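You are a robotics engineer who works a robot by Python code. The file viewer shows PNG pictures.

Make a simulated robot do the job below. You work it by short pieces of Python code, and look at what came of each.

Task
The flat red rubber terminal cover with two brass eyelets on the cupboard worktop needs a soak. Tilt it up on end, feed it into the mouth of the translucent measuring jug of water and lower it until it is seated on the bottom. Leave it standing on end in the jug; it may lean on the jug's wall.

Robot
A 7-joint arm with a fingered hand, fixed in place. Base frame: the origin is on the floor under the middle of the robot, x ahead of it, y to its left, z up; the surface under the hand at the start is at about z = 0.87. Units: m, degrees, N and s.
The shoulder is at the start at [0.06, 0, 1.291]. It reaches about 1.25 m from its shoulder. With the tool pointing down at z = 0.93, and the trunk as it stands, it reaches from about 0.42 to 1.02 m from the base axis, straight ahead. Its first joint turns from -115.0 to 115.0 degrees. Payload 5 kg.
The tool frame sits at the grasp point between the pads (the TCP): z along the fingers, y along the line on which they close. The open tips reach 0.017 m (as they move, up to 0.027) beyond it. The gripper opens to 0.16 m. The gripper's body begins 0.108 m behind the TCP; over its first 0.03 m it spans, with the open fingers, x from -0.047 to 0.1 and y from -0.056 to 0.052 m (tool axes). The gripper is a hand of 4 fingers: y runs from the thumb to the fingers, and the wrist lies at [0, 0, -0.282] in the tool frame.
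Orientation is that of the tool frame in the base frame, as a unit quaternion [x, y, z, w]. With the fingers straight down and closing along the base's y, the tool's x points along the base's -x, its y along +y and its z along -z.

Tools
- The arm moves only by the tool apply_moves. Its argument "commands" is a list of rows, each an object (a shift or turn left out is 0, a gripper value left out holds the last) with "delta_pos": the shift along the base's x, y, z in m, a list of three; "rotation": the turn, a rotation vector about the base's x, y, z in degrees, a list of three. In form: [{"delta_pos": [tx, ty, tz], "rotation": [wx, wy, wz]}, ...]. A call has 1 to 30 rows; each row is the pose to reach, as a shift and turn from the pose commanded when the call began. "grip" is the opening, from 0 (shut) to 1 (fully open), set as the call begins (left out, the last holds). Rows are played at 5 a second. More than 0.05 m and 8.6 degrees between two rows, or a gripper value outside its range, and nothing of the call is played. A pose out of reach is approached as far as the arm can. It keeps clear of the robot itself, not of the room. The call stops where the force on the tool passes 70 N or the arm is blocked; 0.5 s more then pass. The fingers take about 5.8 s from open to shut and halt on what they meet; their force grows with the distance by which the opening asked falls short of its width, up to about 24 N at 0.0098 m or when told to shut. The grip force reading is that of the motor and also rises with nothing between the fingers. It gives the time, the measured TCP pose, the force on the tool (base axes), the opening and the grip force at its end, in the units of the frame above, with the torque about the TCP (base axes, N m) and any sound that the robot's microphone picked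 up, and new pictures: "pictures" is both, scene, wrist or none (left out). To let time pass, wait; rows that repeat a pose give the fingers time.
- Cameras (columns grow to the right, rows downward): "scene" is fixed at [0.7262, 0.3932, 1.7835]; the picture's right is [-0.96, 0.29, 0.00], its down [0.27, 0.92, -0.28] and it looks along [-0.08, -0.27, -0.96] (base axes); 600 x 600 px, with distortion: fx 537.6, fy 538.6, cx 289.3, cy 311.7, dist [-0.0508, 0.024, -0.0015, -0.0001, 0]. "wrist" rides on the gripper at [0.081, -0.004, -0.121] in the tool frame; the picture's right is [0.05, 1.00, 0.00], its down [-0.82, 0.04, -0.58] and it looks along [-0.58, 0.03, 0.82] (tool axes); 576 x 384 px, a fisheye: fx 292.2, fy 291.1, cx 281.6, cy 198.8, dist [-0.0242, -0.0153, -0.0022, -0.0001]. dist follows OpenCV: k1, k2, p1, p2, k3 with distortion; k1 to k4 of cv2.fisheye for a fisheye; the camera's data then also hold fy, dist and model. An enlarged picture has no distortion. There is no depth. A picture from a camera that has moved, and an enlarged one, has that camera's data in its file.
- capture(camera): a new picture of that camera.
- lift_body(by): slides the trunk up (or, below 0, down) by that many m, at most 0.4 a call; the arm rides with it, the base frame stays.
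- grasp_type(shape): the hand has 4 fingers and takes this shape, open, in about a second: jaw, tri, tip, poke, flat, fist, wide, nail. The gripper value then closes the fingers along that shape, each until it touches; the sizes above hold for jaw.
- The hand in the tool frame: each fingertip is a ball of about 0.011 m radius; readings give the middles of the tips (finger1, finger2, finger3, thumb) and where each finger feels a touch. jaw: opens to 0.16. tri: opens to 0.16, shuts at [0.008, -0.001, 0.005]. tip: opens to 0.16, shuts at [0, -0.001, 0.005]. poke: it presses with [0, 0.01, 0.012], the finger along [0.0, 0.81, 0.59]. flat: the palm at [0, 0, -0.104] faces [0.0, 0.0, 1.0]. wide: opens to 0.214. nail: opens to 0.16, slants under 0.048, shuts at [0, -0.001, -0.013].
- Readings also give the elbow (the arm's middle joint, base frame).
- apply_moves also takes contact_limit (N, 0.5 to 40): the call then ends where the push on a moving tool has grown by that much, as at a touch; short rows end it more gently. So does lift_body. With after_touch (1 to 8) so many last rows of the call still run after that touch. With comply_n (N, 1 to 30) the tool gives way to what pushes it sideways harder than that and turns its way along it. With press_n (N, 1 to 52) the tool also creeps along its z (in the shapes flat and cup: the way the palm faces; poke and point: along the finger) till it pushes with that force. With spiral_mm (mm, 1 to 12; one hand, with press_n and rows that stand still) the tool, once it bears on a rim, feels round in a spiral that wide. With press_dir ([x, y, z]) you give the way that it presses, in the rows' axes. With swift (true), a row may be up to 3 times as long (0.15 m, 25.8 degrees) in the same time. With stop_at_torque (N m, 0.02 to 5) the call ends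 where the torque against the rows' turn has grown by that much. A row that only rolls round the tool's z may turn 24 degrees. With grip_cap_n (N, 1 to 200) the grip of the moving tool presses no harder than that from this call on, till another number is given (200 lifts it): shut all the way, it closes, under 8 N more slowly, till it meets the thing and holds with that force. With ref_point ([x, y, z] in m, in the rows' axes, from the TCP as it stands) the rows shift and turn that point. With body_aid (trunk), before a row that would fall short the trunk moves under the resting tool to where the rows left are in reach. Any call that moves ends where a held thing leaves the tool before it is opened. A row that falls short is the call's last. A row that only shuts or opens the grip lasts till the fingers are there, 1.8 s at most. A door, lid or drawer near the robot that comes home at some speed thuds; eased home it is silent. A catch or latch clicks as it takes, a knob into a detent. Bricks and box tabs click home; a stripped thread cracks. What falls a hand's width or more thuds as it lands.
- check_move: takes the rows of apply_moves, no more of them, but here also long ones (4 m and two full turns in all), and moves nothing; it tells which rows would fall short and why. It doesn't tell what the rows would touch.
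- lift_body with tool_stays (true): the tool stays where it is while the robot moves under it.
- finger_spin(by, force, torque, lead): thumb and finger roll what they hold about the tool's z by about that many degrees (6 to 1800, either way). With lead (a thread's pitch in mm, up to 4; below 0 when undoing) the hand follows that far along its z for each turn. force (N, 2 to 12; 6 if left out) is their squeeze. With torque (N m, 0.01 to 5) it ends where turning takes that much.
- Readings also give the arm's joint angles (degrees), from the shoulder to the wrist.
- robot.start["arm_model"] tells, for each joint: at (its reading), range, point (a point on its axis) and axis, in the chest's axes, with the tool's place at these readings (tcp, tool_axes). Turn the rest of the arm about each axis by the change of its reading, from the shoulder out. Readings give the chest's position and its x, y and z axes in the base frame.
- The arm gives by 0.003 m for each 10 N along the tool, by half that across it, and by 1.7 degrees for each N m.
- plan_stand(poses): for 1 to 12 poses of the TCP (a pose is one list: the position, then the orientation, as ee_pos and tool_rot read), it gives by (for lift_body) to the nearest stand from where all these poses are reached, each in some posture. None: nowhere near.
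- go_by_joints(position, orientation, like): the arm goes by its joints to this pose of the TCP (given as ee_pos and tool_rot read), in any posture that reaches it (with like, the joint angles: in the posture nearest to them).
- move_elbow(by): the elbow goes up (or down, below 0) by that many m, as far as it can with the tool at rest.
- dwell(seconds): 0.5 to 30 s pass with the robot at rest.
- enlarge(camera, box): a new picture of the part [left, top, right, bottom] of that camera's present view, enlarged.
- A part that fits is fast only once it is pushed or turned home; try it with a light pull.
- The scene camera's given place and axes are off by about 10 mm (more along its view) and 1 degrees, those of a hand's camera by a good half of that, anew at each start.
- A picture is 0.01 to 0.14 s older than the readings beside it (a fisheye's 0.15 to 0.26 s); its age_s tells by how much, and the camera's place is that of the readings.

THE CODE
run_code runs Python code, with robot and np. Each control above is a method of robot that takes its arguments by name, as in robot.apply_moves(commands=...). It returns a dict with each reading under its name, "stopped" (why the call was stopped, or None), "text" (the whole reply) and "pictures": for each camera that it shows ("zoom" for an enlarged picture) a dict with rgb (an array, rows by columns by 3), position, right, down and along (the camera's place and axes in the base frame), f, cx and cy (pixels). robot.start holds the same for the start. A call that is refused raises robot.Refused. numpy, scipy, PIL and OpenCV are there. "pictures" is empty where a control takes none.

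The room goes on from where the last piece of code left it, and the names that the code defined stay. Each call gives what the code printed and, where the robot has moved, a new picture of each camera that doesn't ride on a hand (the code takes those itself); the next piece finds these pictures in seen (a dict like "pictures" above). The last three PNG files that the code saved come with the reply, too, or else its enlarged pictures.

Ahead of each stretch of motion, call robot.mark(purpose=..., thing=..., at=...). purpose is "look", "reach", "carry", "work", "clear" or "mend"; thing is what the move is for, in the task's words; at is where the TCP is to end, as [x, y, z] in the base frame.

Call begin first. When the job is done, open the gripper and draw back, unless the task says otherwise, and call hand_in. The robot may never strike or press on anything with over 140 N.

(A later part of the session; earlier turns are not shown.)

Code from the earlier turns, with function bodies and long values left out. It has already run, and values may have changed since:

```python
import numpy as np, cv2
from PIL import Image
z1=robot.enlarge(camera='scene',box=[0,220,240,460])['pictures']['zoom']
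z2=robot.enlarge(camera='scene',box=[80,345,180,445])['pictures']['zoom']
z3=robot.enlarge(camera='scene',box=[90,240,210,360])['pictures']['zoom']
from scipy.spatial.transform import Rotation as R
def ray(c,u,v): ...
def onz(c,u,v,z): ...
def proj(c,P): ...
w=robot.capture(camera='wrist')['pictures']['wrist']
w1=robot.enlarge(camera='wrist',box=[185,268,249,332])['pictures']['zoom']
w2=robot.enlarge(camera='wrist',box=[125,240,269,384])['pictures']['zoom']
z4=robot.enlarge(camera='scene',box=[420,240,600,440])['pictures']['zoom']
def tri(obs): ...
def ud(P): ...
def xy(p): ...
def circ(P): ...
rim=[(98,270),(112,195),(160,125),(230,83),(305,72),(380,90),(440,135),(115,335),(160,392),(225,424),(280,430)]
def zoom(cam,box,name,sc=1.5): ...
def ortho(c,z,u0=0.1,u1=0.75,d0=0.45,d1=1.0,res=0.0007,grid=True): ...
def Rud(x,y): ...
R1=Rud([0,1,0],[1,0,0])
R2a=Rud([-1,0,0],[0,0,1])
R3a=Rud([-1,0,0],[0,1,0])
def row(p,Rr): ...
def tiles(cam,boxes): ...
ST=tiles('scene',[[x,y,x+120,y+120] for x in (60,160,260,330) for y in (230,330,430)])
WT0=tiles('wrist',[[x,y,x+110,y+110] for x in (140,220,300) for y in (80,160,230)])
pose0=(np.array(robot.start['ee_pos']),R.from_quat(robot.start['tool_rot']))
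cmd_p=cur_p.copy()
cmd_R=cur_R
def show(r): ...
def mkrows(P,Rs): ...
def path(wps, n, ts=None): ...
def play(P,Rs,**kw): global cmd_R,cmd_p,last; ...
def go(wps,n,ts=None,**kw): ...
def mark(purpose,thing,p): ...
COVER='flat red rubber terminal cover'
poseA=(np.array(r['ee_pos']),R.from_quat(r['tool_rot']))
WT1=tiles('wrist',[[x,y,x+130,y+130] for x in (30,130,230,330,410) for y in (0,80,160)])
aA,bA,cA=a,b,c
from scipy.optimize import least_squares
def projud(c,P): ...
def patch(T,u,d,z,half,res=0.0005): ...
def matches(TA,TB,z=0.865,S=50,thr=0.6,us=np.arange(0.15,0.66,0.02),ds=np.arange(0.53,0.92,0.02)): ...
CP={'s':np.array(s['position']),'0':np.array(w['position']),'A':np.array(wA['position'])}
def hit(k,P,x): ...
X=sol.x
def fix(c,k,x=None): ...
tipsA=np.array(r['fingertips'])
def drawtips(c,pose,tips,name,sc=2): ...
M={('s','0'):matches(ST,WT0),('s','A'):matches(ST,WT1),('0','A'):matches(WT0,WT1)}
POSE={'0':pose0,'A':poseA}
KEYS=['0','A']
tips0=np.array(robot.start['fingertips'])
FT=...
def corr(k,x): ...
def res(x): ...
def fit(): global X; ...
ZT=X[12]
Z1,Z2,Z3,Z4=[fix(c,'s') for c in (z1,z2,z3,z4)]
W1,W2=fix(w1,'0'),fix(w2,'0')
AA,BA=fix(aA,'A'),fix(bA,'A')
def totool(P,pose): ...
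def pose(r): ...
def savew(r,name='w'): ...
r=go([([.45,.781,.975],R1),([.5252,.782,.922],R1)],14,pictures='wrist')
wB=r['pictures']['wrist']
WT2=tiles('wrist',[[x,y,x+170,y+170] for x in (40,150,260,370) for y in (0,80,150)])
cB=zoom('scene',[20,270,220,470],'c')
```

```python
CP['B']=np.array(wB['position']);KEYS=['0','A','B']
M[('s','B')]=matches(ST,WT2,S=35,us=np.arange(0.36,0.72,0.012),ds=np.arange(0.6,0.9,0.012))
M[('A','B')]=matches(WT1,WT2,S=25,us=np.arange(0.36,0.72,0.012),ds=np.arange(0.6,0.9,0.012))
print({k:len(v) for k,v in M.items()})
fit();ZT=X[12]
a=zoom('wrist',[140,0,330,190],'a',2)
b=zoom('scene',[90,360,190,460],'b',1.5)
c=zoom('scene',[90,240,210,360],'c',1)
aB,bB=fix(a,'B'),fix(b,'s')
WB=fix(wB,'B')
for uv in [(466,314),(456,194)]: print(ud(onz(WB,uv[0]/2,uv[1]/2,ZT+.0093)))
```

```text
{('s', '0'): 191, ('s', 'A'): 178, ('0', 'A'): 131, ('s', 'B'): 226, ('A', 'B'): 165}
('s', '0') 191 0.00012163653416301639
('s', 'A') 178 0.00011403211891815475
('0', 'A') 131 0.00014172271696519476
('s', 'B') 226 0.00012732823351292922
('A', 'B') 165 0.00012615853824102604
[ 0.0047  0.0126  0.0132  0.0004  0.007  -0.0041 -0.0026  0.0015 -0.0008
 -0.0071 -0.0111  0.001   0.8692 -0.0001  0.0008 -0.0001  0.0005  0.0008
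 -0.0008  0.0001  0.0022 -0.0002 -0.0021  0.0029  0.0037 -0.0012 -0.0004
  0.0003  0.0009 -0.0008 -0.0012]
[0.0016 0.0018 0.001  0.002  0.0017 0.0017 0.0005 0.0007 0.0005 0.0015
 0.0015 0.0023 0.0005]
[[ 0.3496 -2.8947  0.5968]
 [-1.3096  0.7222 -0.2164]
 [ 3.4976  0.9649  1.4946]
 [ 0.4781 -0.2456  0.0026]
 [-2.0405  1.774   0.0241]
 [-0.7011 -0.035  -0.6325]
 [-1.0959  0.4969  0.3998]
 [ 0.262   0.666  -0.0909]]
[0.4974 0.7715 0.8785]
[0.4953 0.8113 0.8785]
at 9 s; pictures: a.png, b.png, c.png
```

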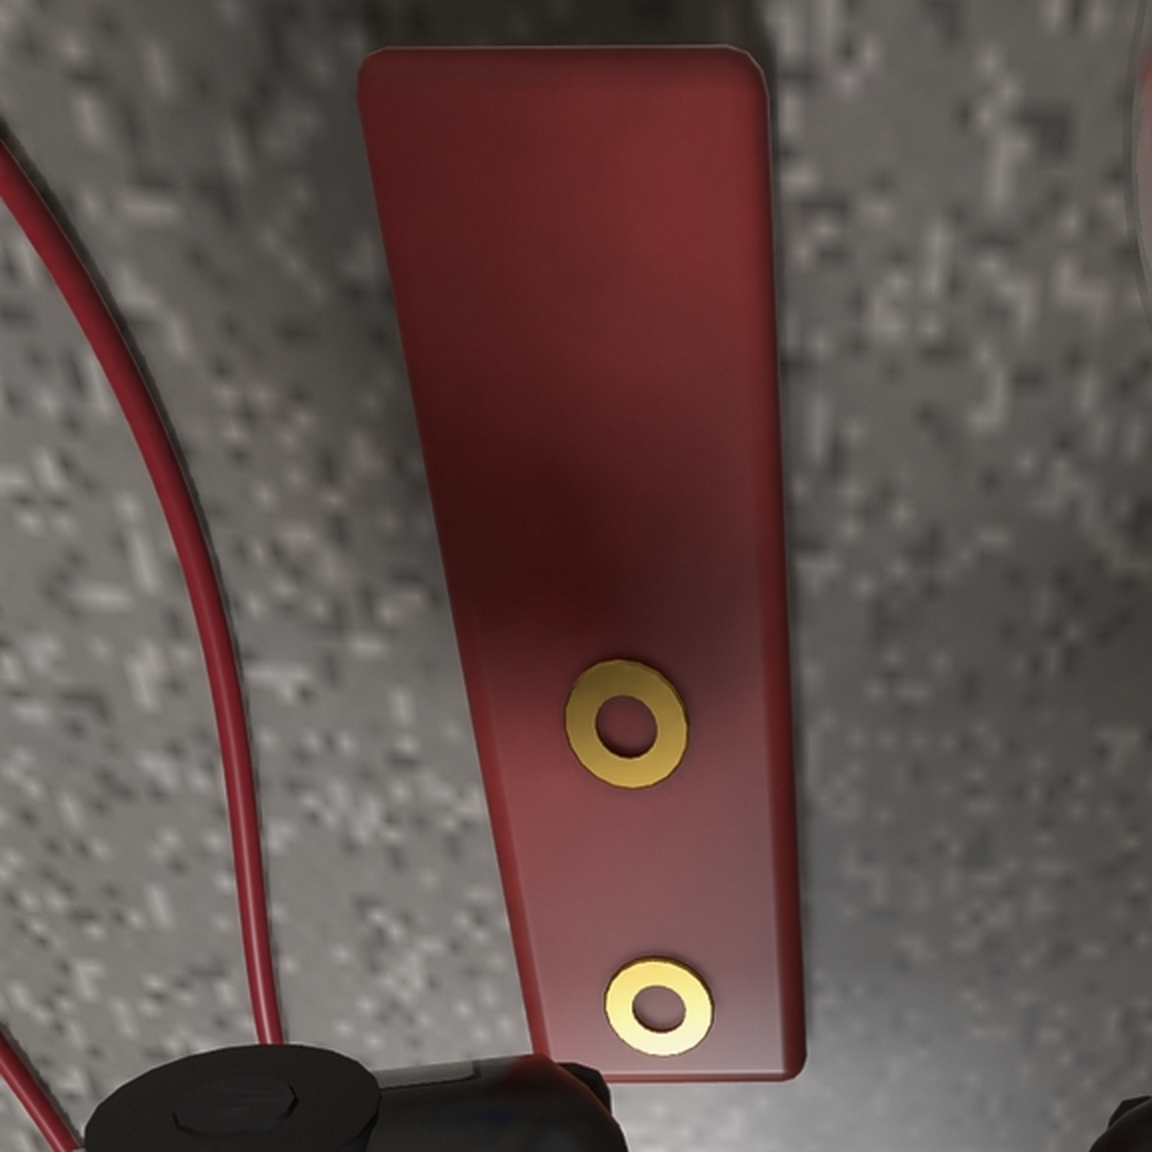

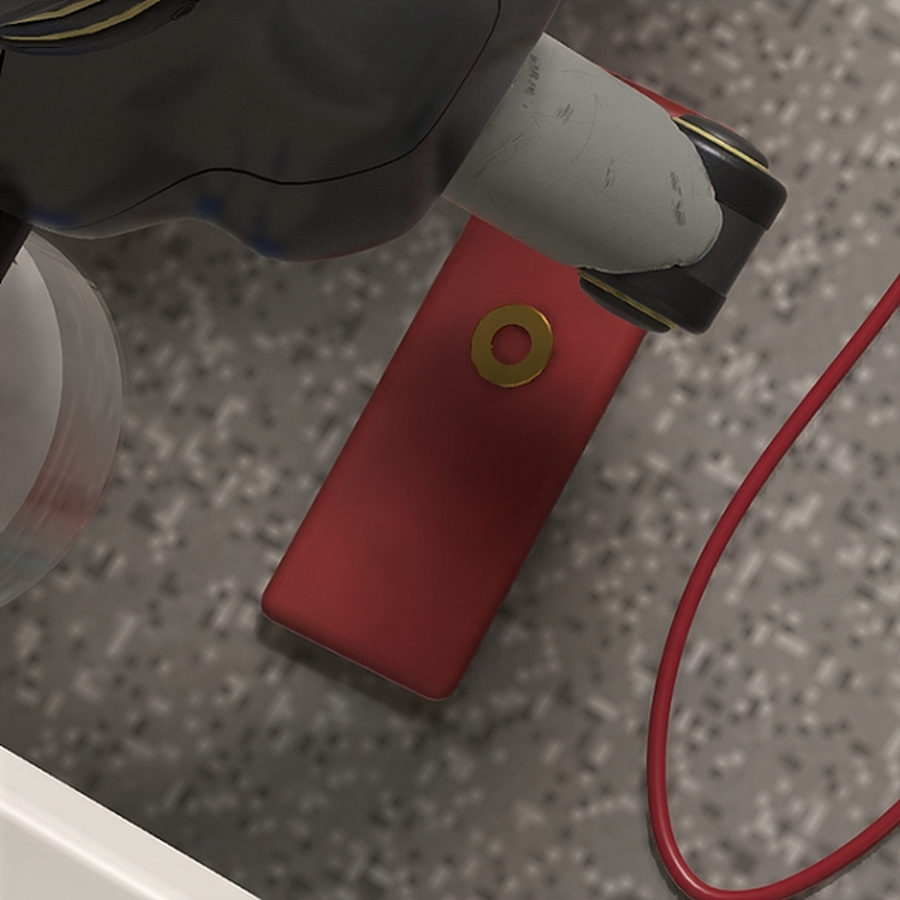

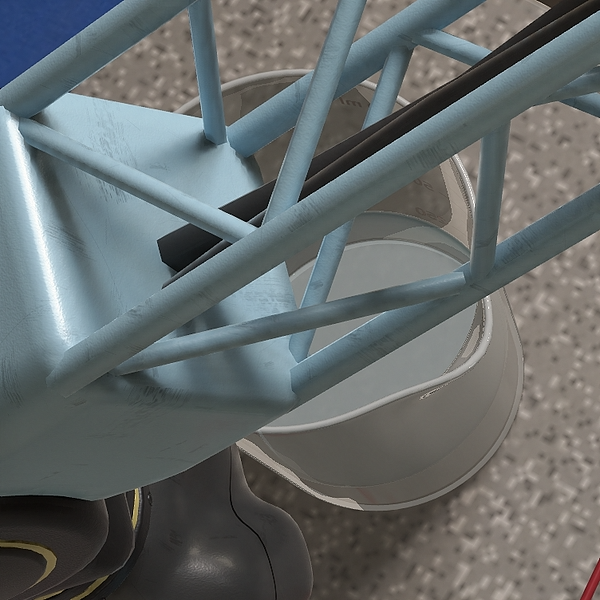

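```python
Z1,Z2,Z3,Z4=[fix(c,'s') for c in (z1,z2,z3,z4)];AA,BA=fix(aA,'A'),fix(bA,'A')
P,e=tri([(aB,627/2,724/2),(bB,511/1.5,345/1.5)]);print(ud(P),e)
L=np.array([ud(onz(aB,p[0]/2,p[1]/2,ZT+.004)) for p in [(359,105),(532,1040),(769,105),(806,1050),(560,45),(690,1082)]]);print(L)
m0=(L[0]+L[2])/2;m1=(L[1]+L[3])/2;print(m0,m1,np.degrees(np.arctan2(m1[0]-m0[0],m0[1]-m1[1])))
print('rim',circ([ud(onz(Z3,*p,1.018)) for p in rim]))
print('bottle A',circ([ud(onz(BA,p[0]/2,p[1]/2,ZT+.003)) for p in [(670,698),(620,650),(602,560),(625,430),(690,300),(780,200),(870,137)]]))
def ontoolx(c,ps,u,v,x):
    d=ps[1].inv().apply(ray(c,u,v));p=totool(c['position'],ps);return p+d*(x-p[0])/d[0]
for n,uv,x in [('thumb DIP',(293,364),.0145),('thumb PIP',(155,470),.017),('finger DIP',(816,396),.0125),('thumb DIP edge',(345,360),.0145)]:
    print(n,ontoolx(WB,POSE['B'],uv[0]/2,uv[1]/2,x))
W0=fix(w,'0')
for n,uv,x in [('open thumb DIP',(203,354),.0145),('open thumb PIP',(186,458),.017),('open f1 DIP',(950,285),.0425),('open f1 PIP',(1003,372),.0435)]:
    print(n,ontoolx(W0,pose0,uv[0]/2,uv[1]/2,x))
print('f1 MCP',ontoolx(WB,POSE['B'],940/2,700/2,.045))
print('lead',[ud(onz(aB,p[0]/2,p[1]/2,ZT+.002)) for p in [(228,700),(252,900),(268,1030)]])
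CB=fix(cB,'s')
for uv in [(300,482),(255,452),(350,518)]: print([totool(onz(CB,uv[0]/1.5,uv[1]/1.5,.9221+h),POSE['B']) for h in (.1,.13,.15)])
```

```text
[0.4953 0.8112 0.8777] [0.0001, 0.0001]
[[0.4713 0.8703 0.8732]
 [0.4772 0.7621 0.8732]
 [0.5131 0.8724 0.8732]
 [0.519  0.7622 0.8732]
 [0.4922 0.8759 0.8732]
 [0.501  0.7557 0.8732]]
[0.4922 0.8713 0.8732] [0.4981 0.7621 0.8732] 3.105664721835697
rim (array([0.5433, 0.6686]), np.float64(0.0583), np.float64(0.0004))
bottle A (array([0.5922, 0.878 ]), np.float64(0.0417), np.float64(0.0005))
thumb DIP [ 0.0145 -0.0564 -0.0246]
thumb PIP [ 0.017  -0.0698 -0.0619]
finger DIP [ 0.0125  0.0538 -0.0268]
thumb DIP edge [ 0.0145 -0.0449 -0.0227]
open thumb DIP [ 0.0145 -0.0852 -0.0175]
open thumb PIP [ 0.017  -0.0668 -0.0559]
open f1 DIP [ 0.0425  0.0834 -0.0218]
open f1 PIP [ 0.0435  0.0691 -0.0592]
f1 MCP [ 0.045   0.0234 -0.1091]
lead [array([0.4425, 0.8099, 0.8712]), array([0.4391, 0.7821, 0.8712]), array([0.4365, 0.7609, 0.8712])]
[array([ 0.0467,  0.0218, -0.0999]), array([ 0.0458,  0.0095, -0.1299]), array([ 0.0453,  0.0013, -0.1499])]
[array([ 0.0454,  0.0405, -0.0999]), array([ 0.0446,  0.0275, -0.1299]), array([ 0.0441,  0.0188, -0.1499])]
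[array([ 0.0488,  0.0008, -0.0999]), array([ 0.0479, -0.0107, -0.1299]), array([ 0.0473, -0.0184, -0.1499])]
at 9 s; pictures: none, as the robot has not moved
```

```python
RG=R.from_euler('z',3.1,degrees=True)*R1
mark('reach',COVER,[.4966,.784,.871])
r=go([([.4975,.784,.893],RG),([.4966,.784,.874],RG)],12,contact_limit=3.5,pictures='wrist')
savew(r);POSE['C']=pose(r);WC=fix(r['pictures']['wrist'],'C')
```

```text
time: 12.6
ee_pos: [0.9055, 0.2013, 0.8736]
tool_rot: [0.915, 0.404, 0.0, 0.001]
ft_force: [-0.1, 0.4, -0.7]
torque: [0.03, 0.02, 0.02]
grip_width: 0.0485
grip_force: 0.1
shape: nail
fingertips: [[0.0296, 0.1254, -0.0156], [-0.0002, 0.0342, -0.0118], [-0.0299, 0.1252, -0.0152], [-0.0007, -0.0358, -0.014]]
joint angles: [-21.5, 71.9, -17.0, 58.7, 20.5, 51.9, 45.2]
elbow: [0.5188, 0.1663, 1.4057]
joints allow a turn about the tool's z of: [140.0, -250.0]
trunk travel left (down, up): [-0.646, 0.344]
chest position: [0.0006, -0.0009, 1.29]
chest axes: [[1.0, 0.0, -0.0003], [0.0, 1.0, -0.0001], [0.0003, 0.0001, 1.0]]
ud [0.4979 0.7826 0.8736]
at 13 s; pictures: scene, w.png
```

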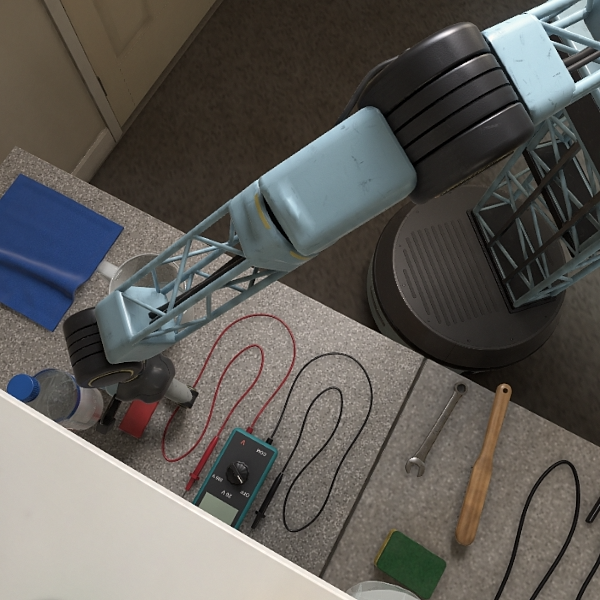

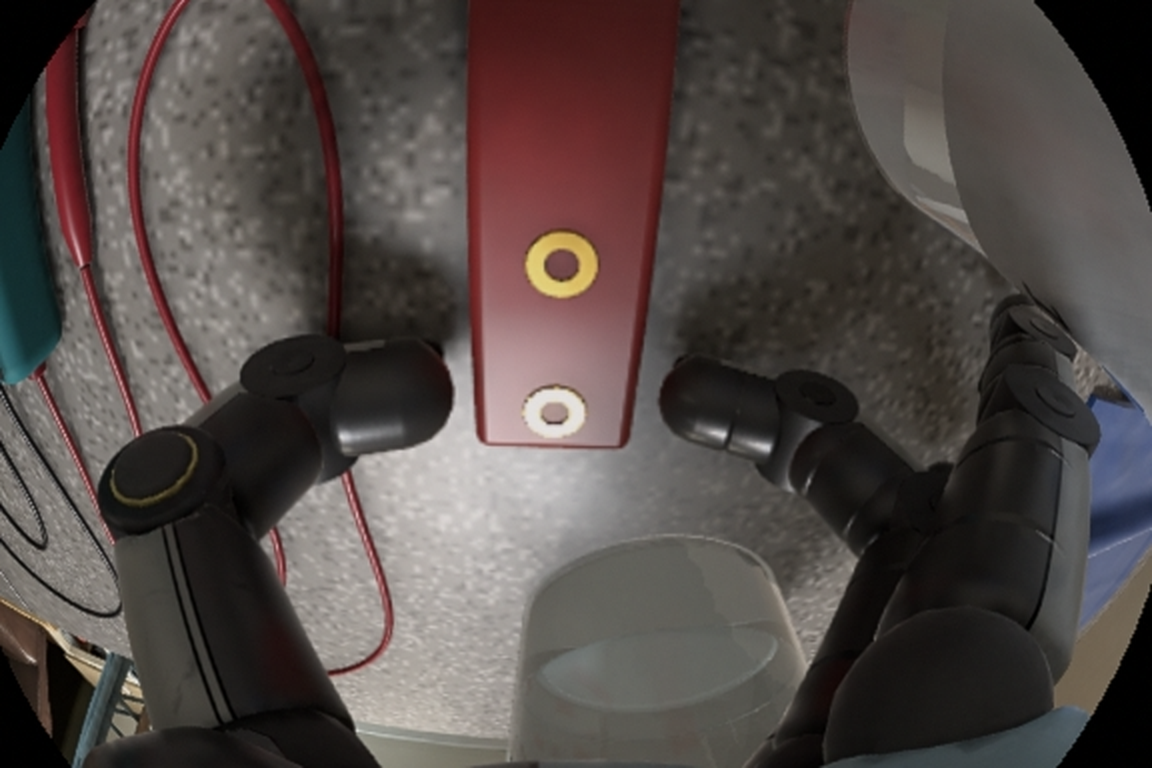

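```python
def hold(n,**kw): return play(np.tile(cmd_p,(n,1)),R.concatenate([cmd_R]*n),**kw)
r=hold(4,press_n=3)
if r['ee_pos'][2]<0.8725:
    r=hold(6,press_n=3,grip=0,grip_cap_n=7,pictures='wrist')
    savew(r)
a=zoom('wrist',[190,110,370,290],'a',2)
```

```text
time: 13.6
ee_pos: [0.9049, 0.2022, 0.8695]
tool_rot: [0.915, 0.404, 0.001, 0.002]
ft_force: [0.7, -0.3, 0.2]
mean force: [0.06, -0.13, 0.02]
torque: [-0.04, -0.01, 0.01]
grip_width: 0.0485
grip_force: 0.0
shape: nail
fingertips: [[0.0296, 0.1254, -0.0156], [-0.0002, 0.0342, -0.0118], [-0.0299, 0.1252, -0.0152], [-0.0007, -0.0358, -0.014]]
joint angles: [-21.4, 72.3, -16.9, 58.5, 20.5, 51.7, 45.2]
elbow: [0.52, 0.1674, 1.401]
joints allow a turn about the tool's z of: [140.0, -250.0]
trunk travel left (down, up): [-0.646, 0.344]
chest position: [0.0004, -0.0008, 1.29]
chest axes: [[1.0, 0.0, -0.0002], [0.0, 1.0, -0.0002], [0.0002, 0.0002, 1.0]]
ud [0.4969 0.7828 0.8695]
time: 16.0
ee_pos: [0.9072, 0.2007, 0.8703]
tool_rot: [0.914, 0.406, 0.004, 0.008]
ft_force: [2.0, -1.8, 4.1]
mean force: [1.28, -1.12, 4.35]
torque: [-0.33, -0.38, 0.0]
grip_width: 0.0362
grip_force: 4.7
shape: nail
fingertips: [[0.0298, 0.1127, -0.0068], [-0.0002, 0.0276, -0.0113], [-0.0297, 0.1136, -0.0052], [0.0005, -0.0319, -0.0144]]
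touch: [[0.0295, 0.1131, 0.0029], [-0.0002, 0.02, -0.0086], [-0.0304, 0.1129, 0.003], [-0.0008, -0.0224, -0.0082]]
joint angles: [-21.9, 72.0, -17.3, 59.1, 20.2, 50.9, 45.5]
elbow: [0.5172, 0.1705, 1.4032]
joints allow a turn about the tool's z of: [140.0, -250.0]
trunk travel left (down, up): [-0.646, 0.344]
chest position: [0.0002, -0.0009, 1.29]
chest axes: [[1.0, 0.0, 0.0001], [0.0, 1.0, -0.0001], [-0.0001, 0.0001, 1.0]]
ud [0.4996 0.7834 0.8703]
at 16 s; pictures: scene, w.png, a.png
```

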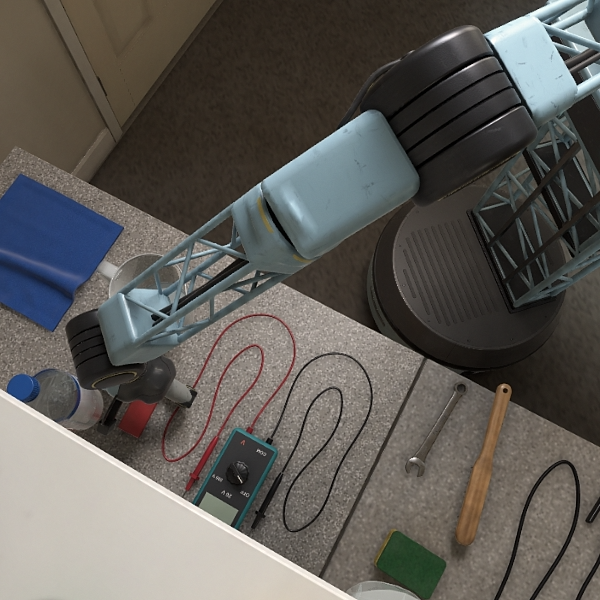

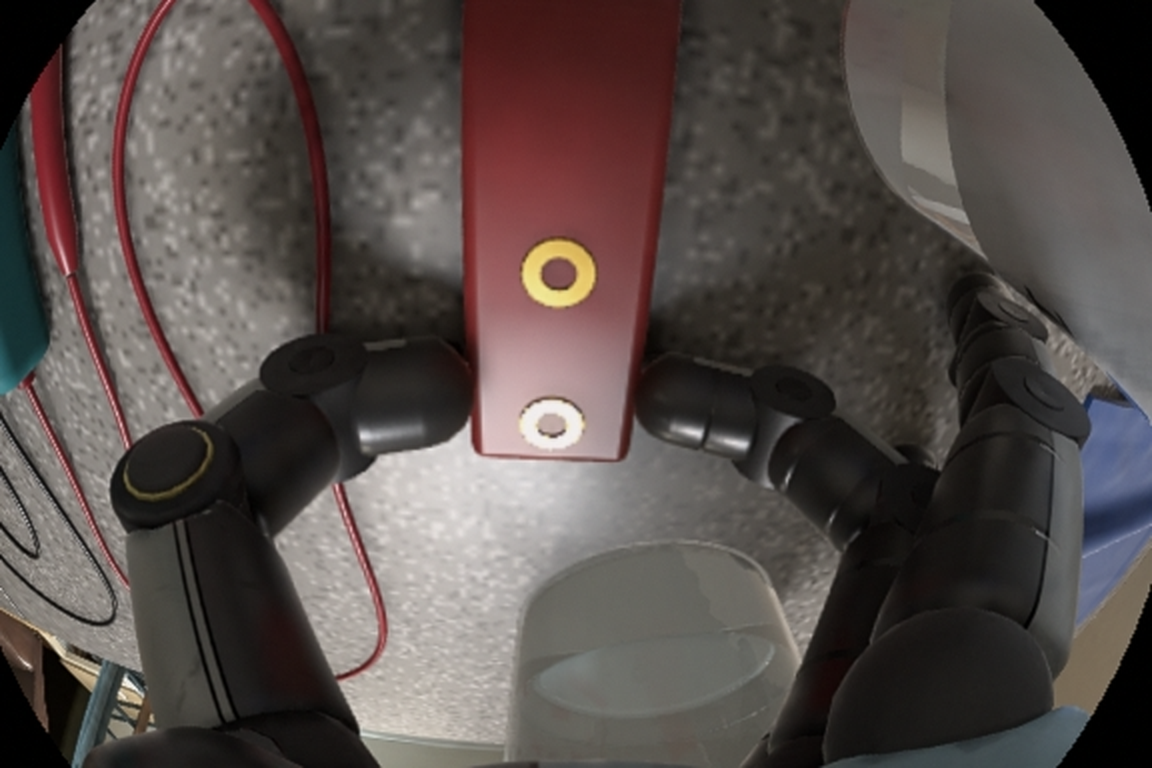

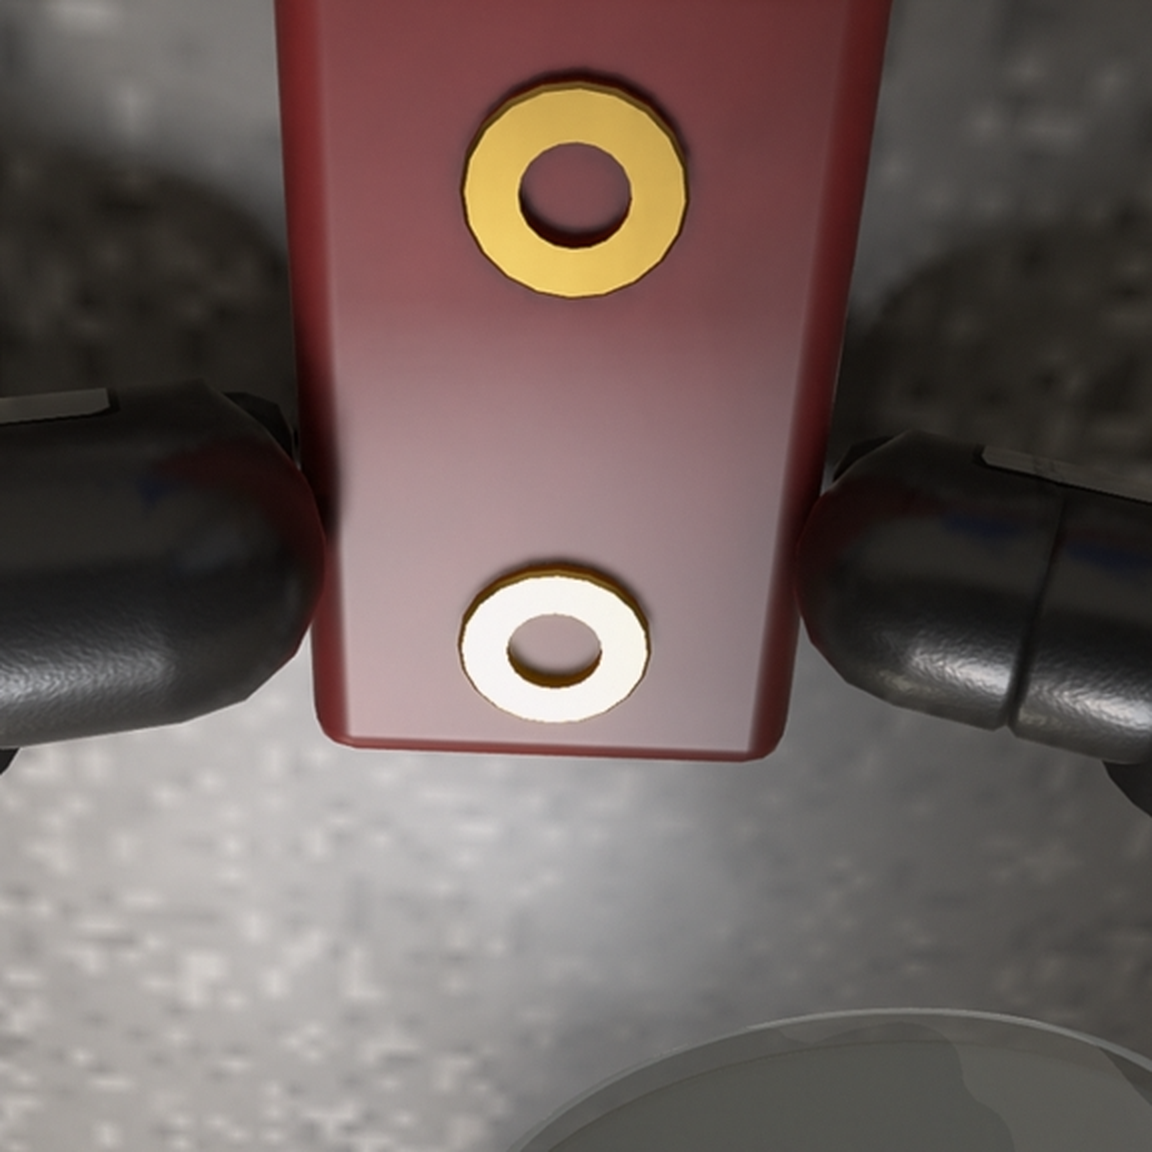

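```python
cmd_R=RG;cmd_p=xy([.4966,.784,.869])
mark('carry',COVER,[.30,.50,.871])
P=np.array([cmd_p+[0,0,h] for h in (.004,.011,.019,.027,.034)])
r=play(P,R.concatenate([RG]*5),pictures='wrist');savew(r)
a=zoom('wrist',[160,0,400,240],'a',2)
POSE['D']=pose(r);aD=fix(a,'D')
b=zoom('scene',[90,360,190,460],'b',1.5);bD=fix(b,'s')
```

```text
time: 17.5
ee_pos: [0.9047, 0.2026, 0.9047]
tool_rot: [0.914, 0.405, 0.001, 0.002]
ft_force: [1.0, 0.0, -0.4]
torque: [-0.01, 0.02, 0.02]
grip_width: 0.0333
grip_force: 6.8
shape: nail
fingertips: [[0.0301, 0.0975, 0.0026], [0.0001, 0.0272, -0.0123], [-0.0291, 0.0988, 0.0032], [-0.0001, -0.0309, -0.0139]]
touch: [-, [-0.0006, 0.019, -0.0082], -, [0.0009, -0.0214, -0.0015]]
joint angles: [-21.7, 69.2, -17.1, 60.1, 20.0, 53.1, 45.3]
elbow: [0.5116, 0.1656, 1.4305]
joints allow a turn about the tool's z of: [140.0, -250.0]
trunk travel left (down, up): [-0.646, 0.344]
chest position: [0.0003, -0.0008, 1.29]
chest axes: [[1.0, 0.0, -0.0001], [0.0, 1.0, -0.0002], [0.0001, 0.0002, 1.0]]
ud [0.4965 0.783  0.9047]
at 17 s; pictures: scene, w.png, a.png, b.png
```

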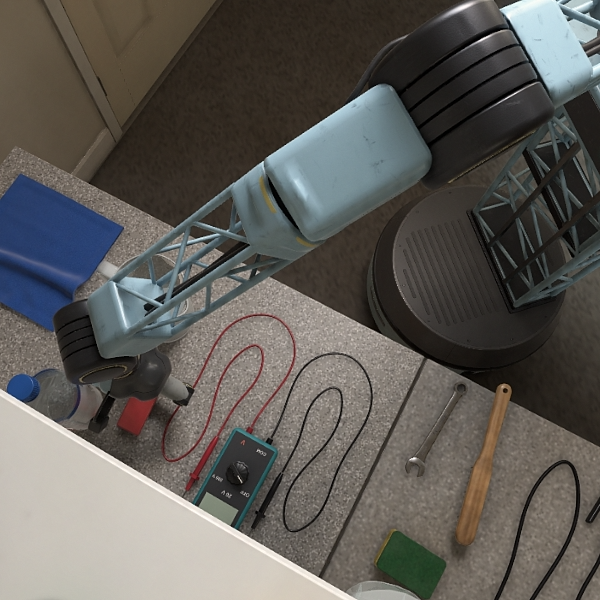

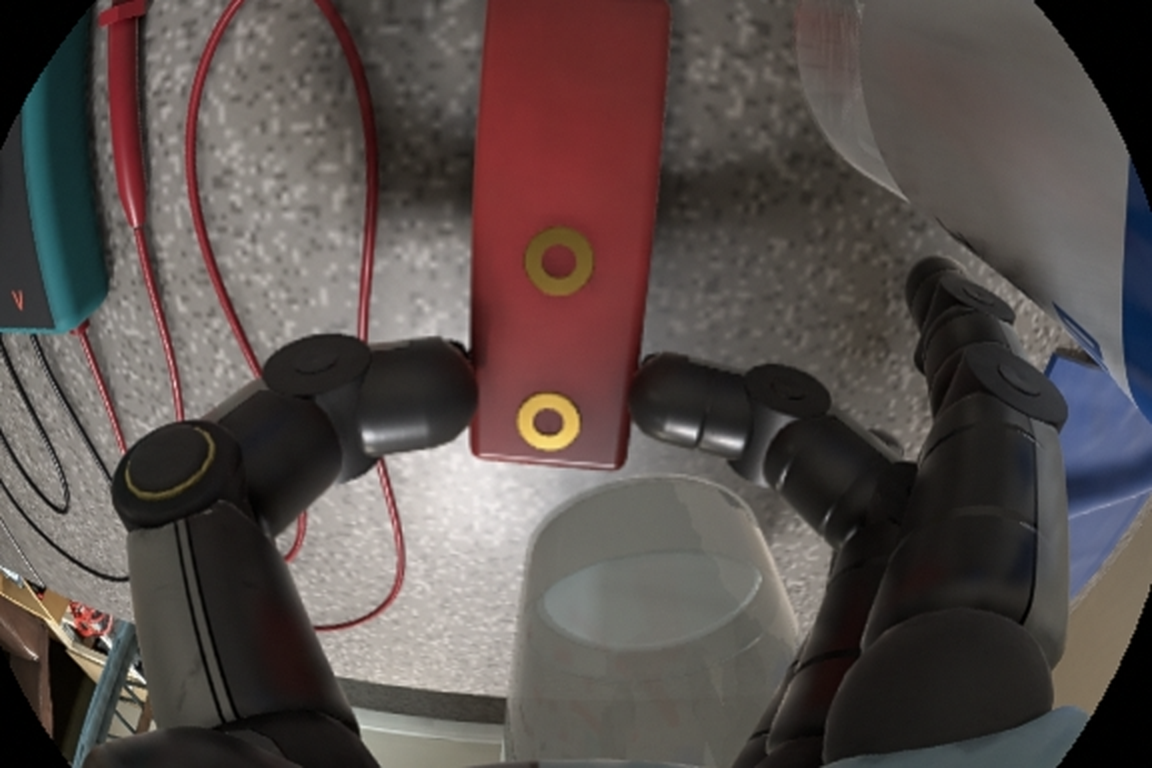

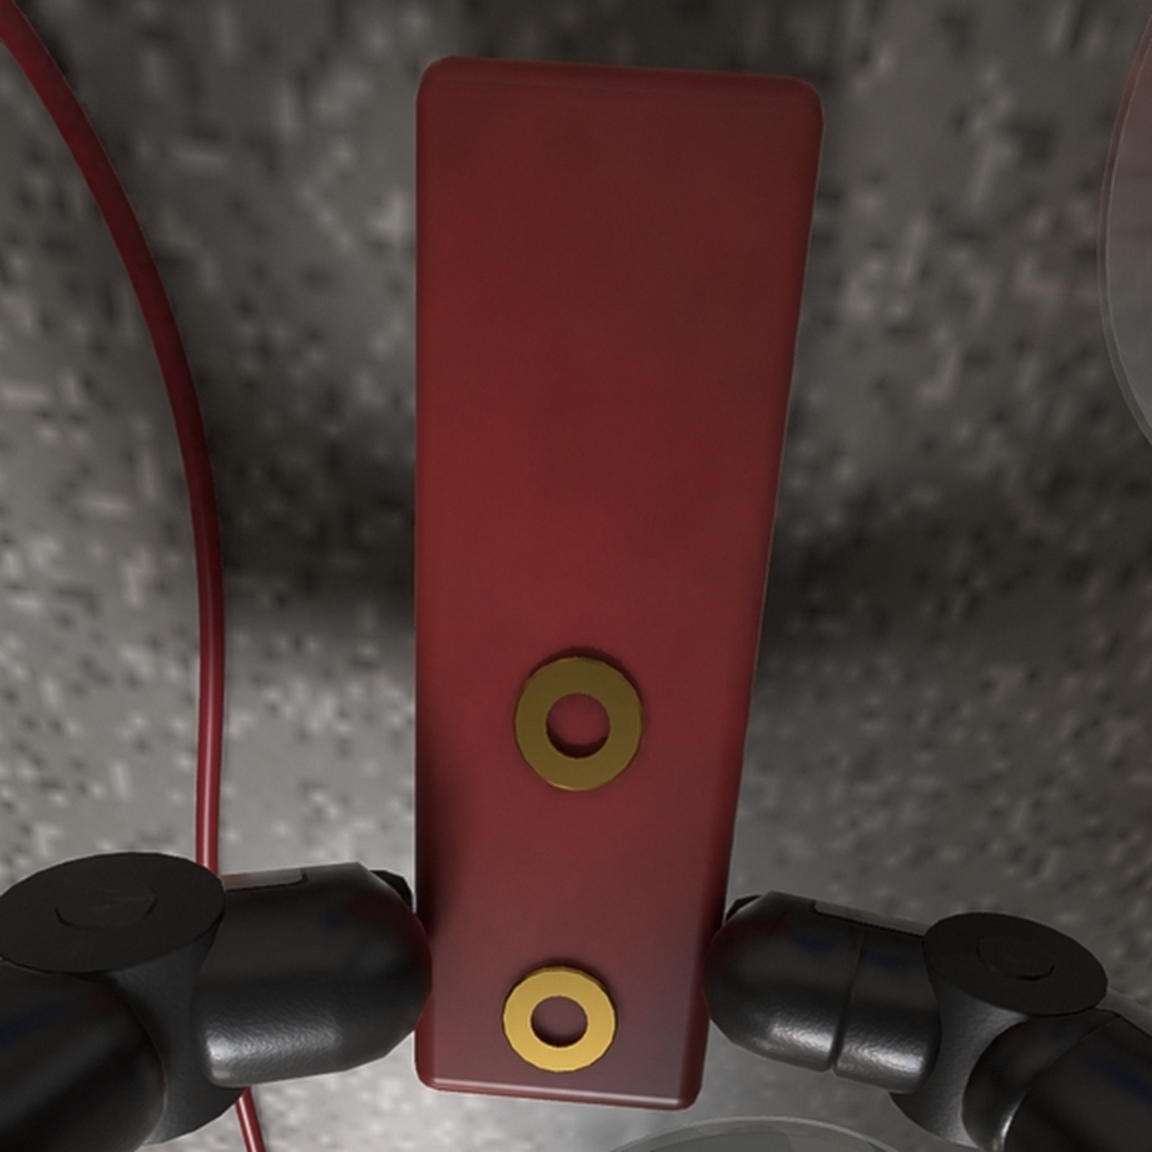

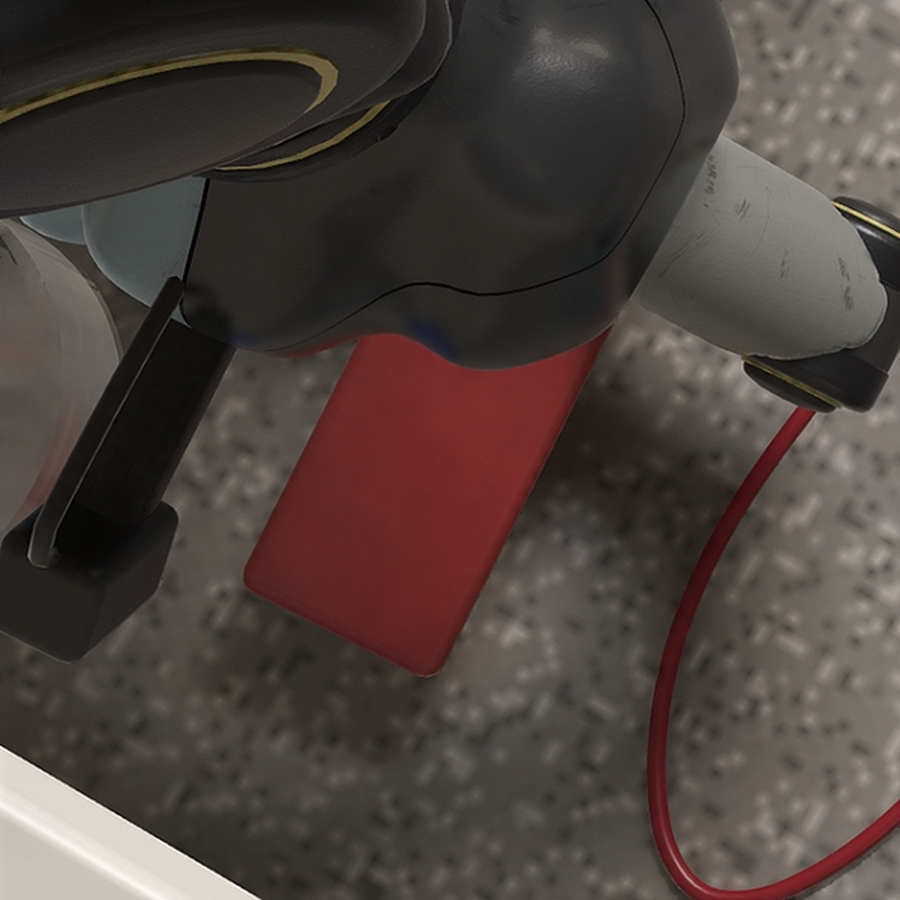

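```python
def ring(c,u0,v0,rad):
    # outline points of a brass eyelet near (u0,v0)
    im=c['rgb'].astype(float);m=((im[...,1]>0.62*im[...,0])&(im[...,1]-im[...,2]>0.16*im[...,1]+4))|(im[...,1]>225)
    m=cv2.morphologyEx(m.astype(np.uint8),cv2.MORPH_CLOSE,np.ones((3,3),np.uint8))
    cs,_=cv2.findContours(m,cv2.RETR_EXTERNAL,cv2.CHAIN_APPROX_NONE)
    cs=[k[:,0] for k in cs if np.linalg.norm(k[:,0].mean(0)-[u0,v0])<rad]
    return max(cs,key=len)
LC,WCV,TC=0.1195,0.0415,0.008
def coverfit(obs,p0,R0):
    # cover frame: origin at middle of the eyelet end, x along the length, z through the eyelet face
    def f(x):
        Rr=R.from_rotvec(x[3:])*R0;out=[]
        for c,uv,pt,dirn,off in obs:
            d=ray(c,*uv);v=x[:3]+Rr.apply(pt)-c['position']
            if dirn is None: out+=list(v-d*(v@d))
            else:
                n=np.cross(d,Rr.apply(dirn));n/=np.linalg.norm(n)
                ctr=x[:3]+Rr.apply([LC/2,0,0])-c['position']
                if n@ctr<0:n=-n
                out.append(n@v-off)
        return np.array(out)
    so=least_squares(f,np.r_[p0,0,0,0],x_scale=0.01);print('fit res',np.abs(so.fun).max())
    return so.x[:3],R.from_rotvec(so.x[3:])*R0
rr=0.003
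def E1(c,uv):return (c,uv,[.0155,0,.005],None,0)
def E2(c,uv):return (c,uv,[.0553,0,.005],None,0)
def SIDE(c,uv,sg):return (c,uv,[0,sg*(WCV/2-rr),0],[1,0,0],rr+.0002)
def END(c,uv,far):return (c,uv,[LC-rr if far else rr,0,0],[0,1,0],rr+.0003)
h=lambda u,v:(u/2,v/2);g=lambda u,v:(u/1.5,v/1.5)
obs=[E1(aD,h(560,1018)),E2(aD,h(578,723)),SIDE(aD,h(416,110),1),SIDE(aD,h(415,800),1),SIDE(aD,h(823,130),-1),SIDE(aD,h(734,850),-1),END(aD,h(620,66),1),END(aD,h(560,1101),0),
     SIDE(bD,g(300,455),-1),SIDE(bD,g(530,495),1),END(bD,g(335,636),1)]
pc,Rc=coverfit(obs,xy([.497,.757,.91]),Rud([0,1,0],[-1,0,0]))
print(ud(pc),ud(pc+Rc.apply([LC,0,0])),ud(Rc.as_matrix().T))
print(totool(pc,POSE['D']),(POSE['D'][1].inv()*Rc).as_matrix().T)
```

```text
fit res 0.0005781991057595081
[0.4978 0.7559 0.9093] [0.4935 0.8725 0.8837] [[-0.036   0.9761 -0.2143]
 [-0.9924 -0.0602 -0.1073]
 [-0.1177  0.2088  0.9709]]
[-0.0272  0.0001 -0.0046] [[ 0.9767  0.0107  0.2145]
 [-0.0117 -0.9946  0.1029]
 [ 0.2145 -0.103  -0.9713]]
at 17 s; pictures: none, as the robot has not moved
```

```python
def yaw(a): return R.from_euler('z',a,degrees=True)
JC=np.array([.5435,.6683]);BC=np.array([.5922,.878])
def seg(a,b,r,n=5): return [list(np.array(a)*(1-t)+np.array(b)*t)+[r] for t in np.linspace(0,1,n)]
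def handmodel(tips):
    S=[]
    for i,x in ((0,.03),(2,-.03)): S+=seg([x,.03,-.105],[x,.078,-.06],.015)+seg([x,.078,-.06],tips[i],.013)
    S+=seg([0,-.03,-.105],[0,-.07,-.06],.016)+seg([0,-.07,-.06],[0,-.055,-.024],.015)+seg([0,-.055,-.024],tips[3],.013)+seg([0,.053,-.026],tips[1],.012)
    for x in np.linspace(-.04,.04,5):
        for y in np.linspace(-.046,.042,6):
            for z in(-.11,-.125,-.14,-.155):S.append([x,y,z,.01])
    S+=seg([.05,-.004,-.13],[.086,-.004,-.125],.016)
    return np.array(S)
def clear(P,Rs,S):
    out=[]
    for p,r_ in zip(P,Rs):
        Q=ud(p+r_.apply(S[:,:3]));rad=S[:,3];hh=Q[:,2]-ZT
        v=Q[:,:2]-JC;rj=.051+.009*np.clip(hh/.15,0,1)+.013*np.exp(-(np.arctan2(v[:,1],-v[:,0])/.35)**2)*np.clip((hh-.11)/.04,0,1)
        dj=np.hypot(np.maximum(np.linalg.norm(v,axis=1)-rj,0),np.maximum(hh-.151,0))-rad
        db=np.hypot(np.maximum(np.linalg.norm(Q[:,:2]-BC,axis=1)-.042,0),np.maximum(hh-.22,0))-rad
        dm=np.linalg.norm(np.maximum(np.abs(Q-[.305,.85,ZT])-[.045,.08,.04],0),axis=1)-rad
        out.append([*ud(p),dj.min(),db.min(),dm.min()])
    return np.array(out)
S=handmodel(r['fingertips'])
S=np.vstack([S]+[[x,y,z,.004] for x,z in((-.027,-.005),(.03,.01),(.09,.021),(.07,.06)) for y in(-.02,.02)])
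RP=yaw(-20)*R1
wps=[([.445,.781,.945],RG),([.385,.745,.958],yaw(-2)*R1),([.358,.665,.958],yaw(-12)*R1),([.385,.565,.95],RP),([.44,.499,.925],RP)]
Pp,Rp=path(wps,24);print(clear(Pp,Rp,S))
R2=yaw(-20)*R2a;R3=yaw(-20)*R3a
seq=wps+[([.44,.499,.87],RP),([.415,.43,.873],R2),([.434,.483,.873],R2),([.44,.50,1.1],R3),([.5435,.668,1.15],R3),([.5435,.668,.98],R3)]
print(robot.check_move(commands=mkrows([xy(p) for p,_ in seq],[q_ for _,q_ in seq]))['text'])
```

```text
[[0.4952 0.784  0.9046 0.0084 0.0037 0.0758]
 [0.4909 0.784  0.9094 0.0084 0.004  0.0737]
 [0.4836 0.7838 0.9171 0.0106 0.0053 0.0699]
 [0.4733 0.7833 0.927  0.0148 0.0087 0.0651]
 [0.4598 0.7824 0.9375 0.0147 0.0156 0.0608]
 [0.4428 0.7807 0.9458 0.0148 0.0271 0.0564]
 [0.4214 0.7733 0.9519 0.0125 0.0485 0.0459]
 [0.4001 0.7599 0.9563 0.0073 0.0745 0.0266]
 [0.3846 0.7445 0.958  0.0059 0.0977 0.0132]
 [0.374  0.7261 0.958  0.0072 0.121  0.0059]
 [0.3649 0.7033 0.958  0.0156 0.1472 0.0003]
 [0.3591 0.6793 0.958  0.0171 0.1733 0.0143]
 [0.3583 0.6566 0.9579 0.0144 0.1926 0.0319]
 [0.3615 0.6337 0.957  0.0163 0.2029 0.0497]
 [0.3676 0.6105 0.9553 0.0238 0.2135 0.0717]
 [0.3754 0.5881 0.953  0.0362 0.2245 0.095 ]
 [0.3839 0.5674 0.9504 0.0504 0.2346 0.1178]
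 [0.3939 0.5486 0.9466 0.0501 0.2436 0.1385]
 [0.4058 0.5323 0.9413 0.0476 0.2507 0.1576]
 [0.4172 0.5197 0.9359 0.0467 0.2559 0.1736]
 [0.4268 0.5103 0.9313 0.0471 0.2598 0.1863]
 [0.4341 0.504  0.9278 0.048  0.2625 0.1953]
 [0.4385 0.5002 0.9257 0.0486 0.2641 0.2007]
 [0.44   0.499  0.925  0.0481 0.2647 0.2025]]
every row is in reach
fingertips at the last pose, as now bent (base frame): [[0.933, 0.155, 0.978], [0.881, 0.098, 0.992], [0.959, 0.102, 0.978], [0.828, 0.074, 0.994]]
at 17 s; pictures: scene
```

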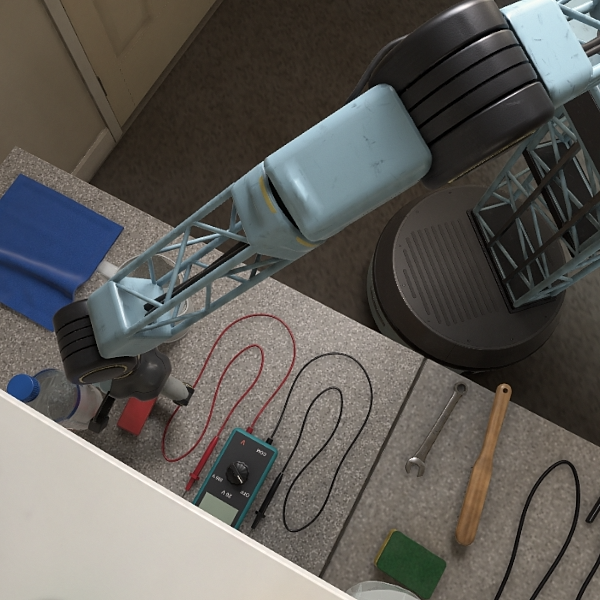

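```python
wps=[([.445,.781,.945],RG),([.378,.755,.962],yaw(0)*R1),([.352,.665,.962],yaw(-11)*R1),([.383,.565,.953],RP),([.44,.499,.93],RP)]
Pp,Rp=path(wps,22);cl=clear(Pp,Rp,S);print(cl[2:,3:].min(0))
mark('carry',COVER,[.44,.499,.871])
r=play(Pp,Rp,pictures='wrist');savew(r)
a=zoom('wrist',[160,0,400,240],'a',2)
POSE['E']=pose(r);aE=fix(a,'E')
b=zoom('scene',[220,220,340,340],'b',1.5);bE=fix(b,'s')
```

```text
[ 0.012  0.006 -0.004]
time: 22.4
ee_pos: [0.6629, 0.039, 0.9311]
tool_rot: [0.976, 0.216, 0.0, 0.0]
ft_force: [0.6, -0.1, 0.1]
torque: [0.02, 0.06, 0.03]
grip_width: 0.0328
grip_force: 6.8
shape: nail
fingertips: [[0.0301, 0.0952, 0.0044], [0.0001, 0.0272, -0.0123], [-0.0301, 0.0954, 0.0049], [0.0003, -0.0301, -0.0123]]
touch: [-, [-0.001, 0.0203, -0.0061], -, [-0.0003, -0.0221, -0.0013]]
joint angles: [-17.7, 46.0, -17.3, 111.9, 28.7, 26.4, 44.4]
elbow: [0.4327, 0.103, 1.6061]
joints allow a turn about the tool's z of: [160.0, -300.0]
trunk travel left (down, up): [-0.646, 0.344]
chest position: [0.0002, -0.0008, 1.2897]
chest axes: [[1.0, 0.0, 0.0], [0.0, 1.0, -0.0002], [0.0, 0.0002, 1.0]]
ud [0.4412 0.4963 0.9311]
at 22 s; pictures: scene, w.png, a.png, b.png
```

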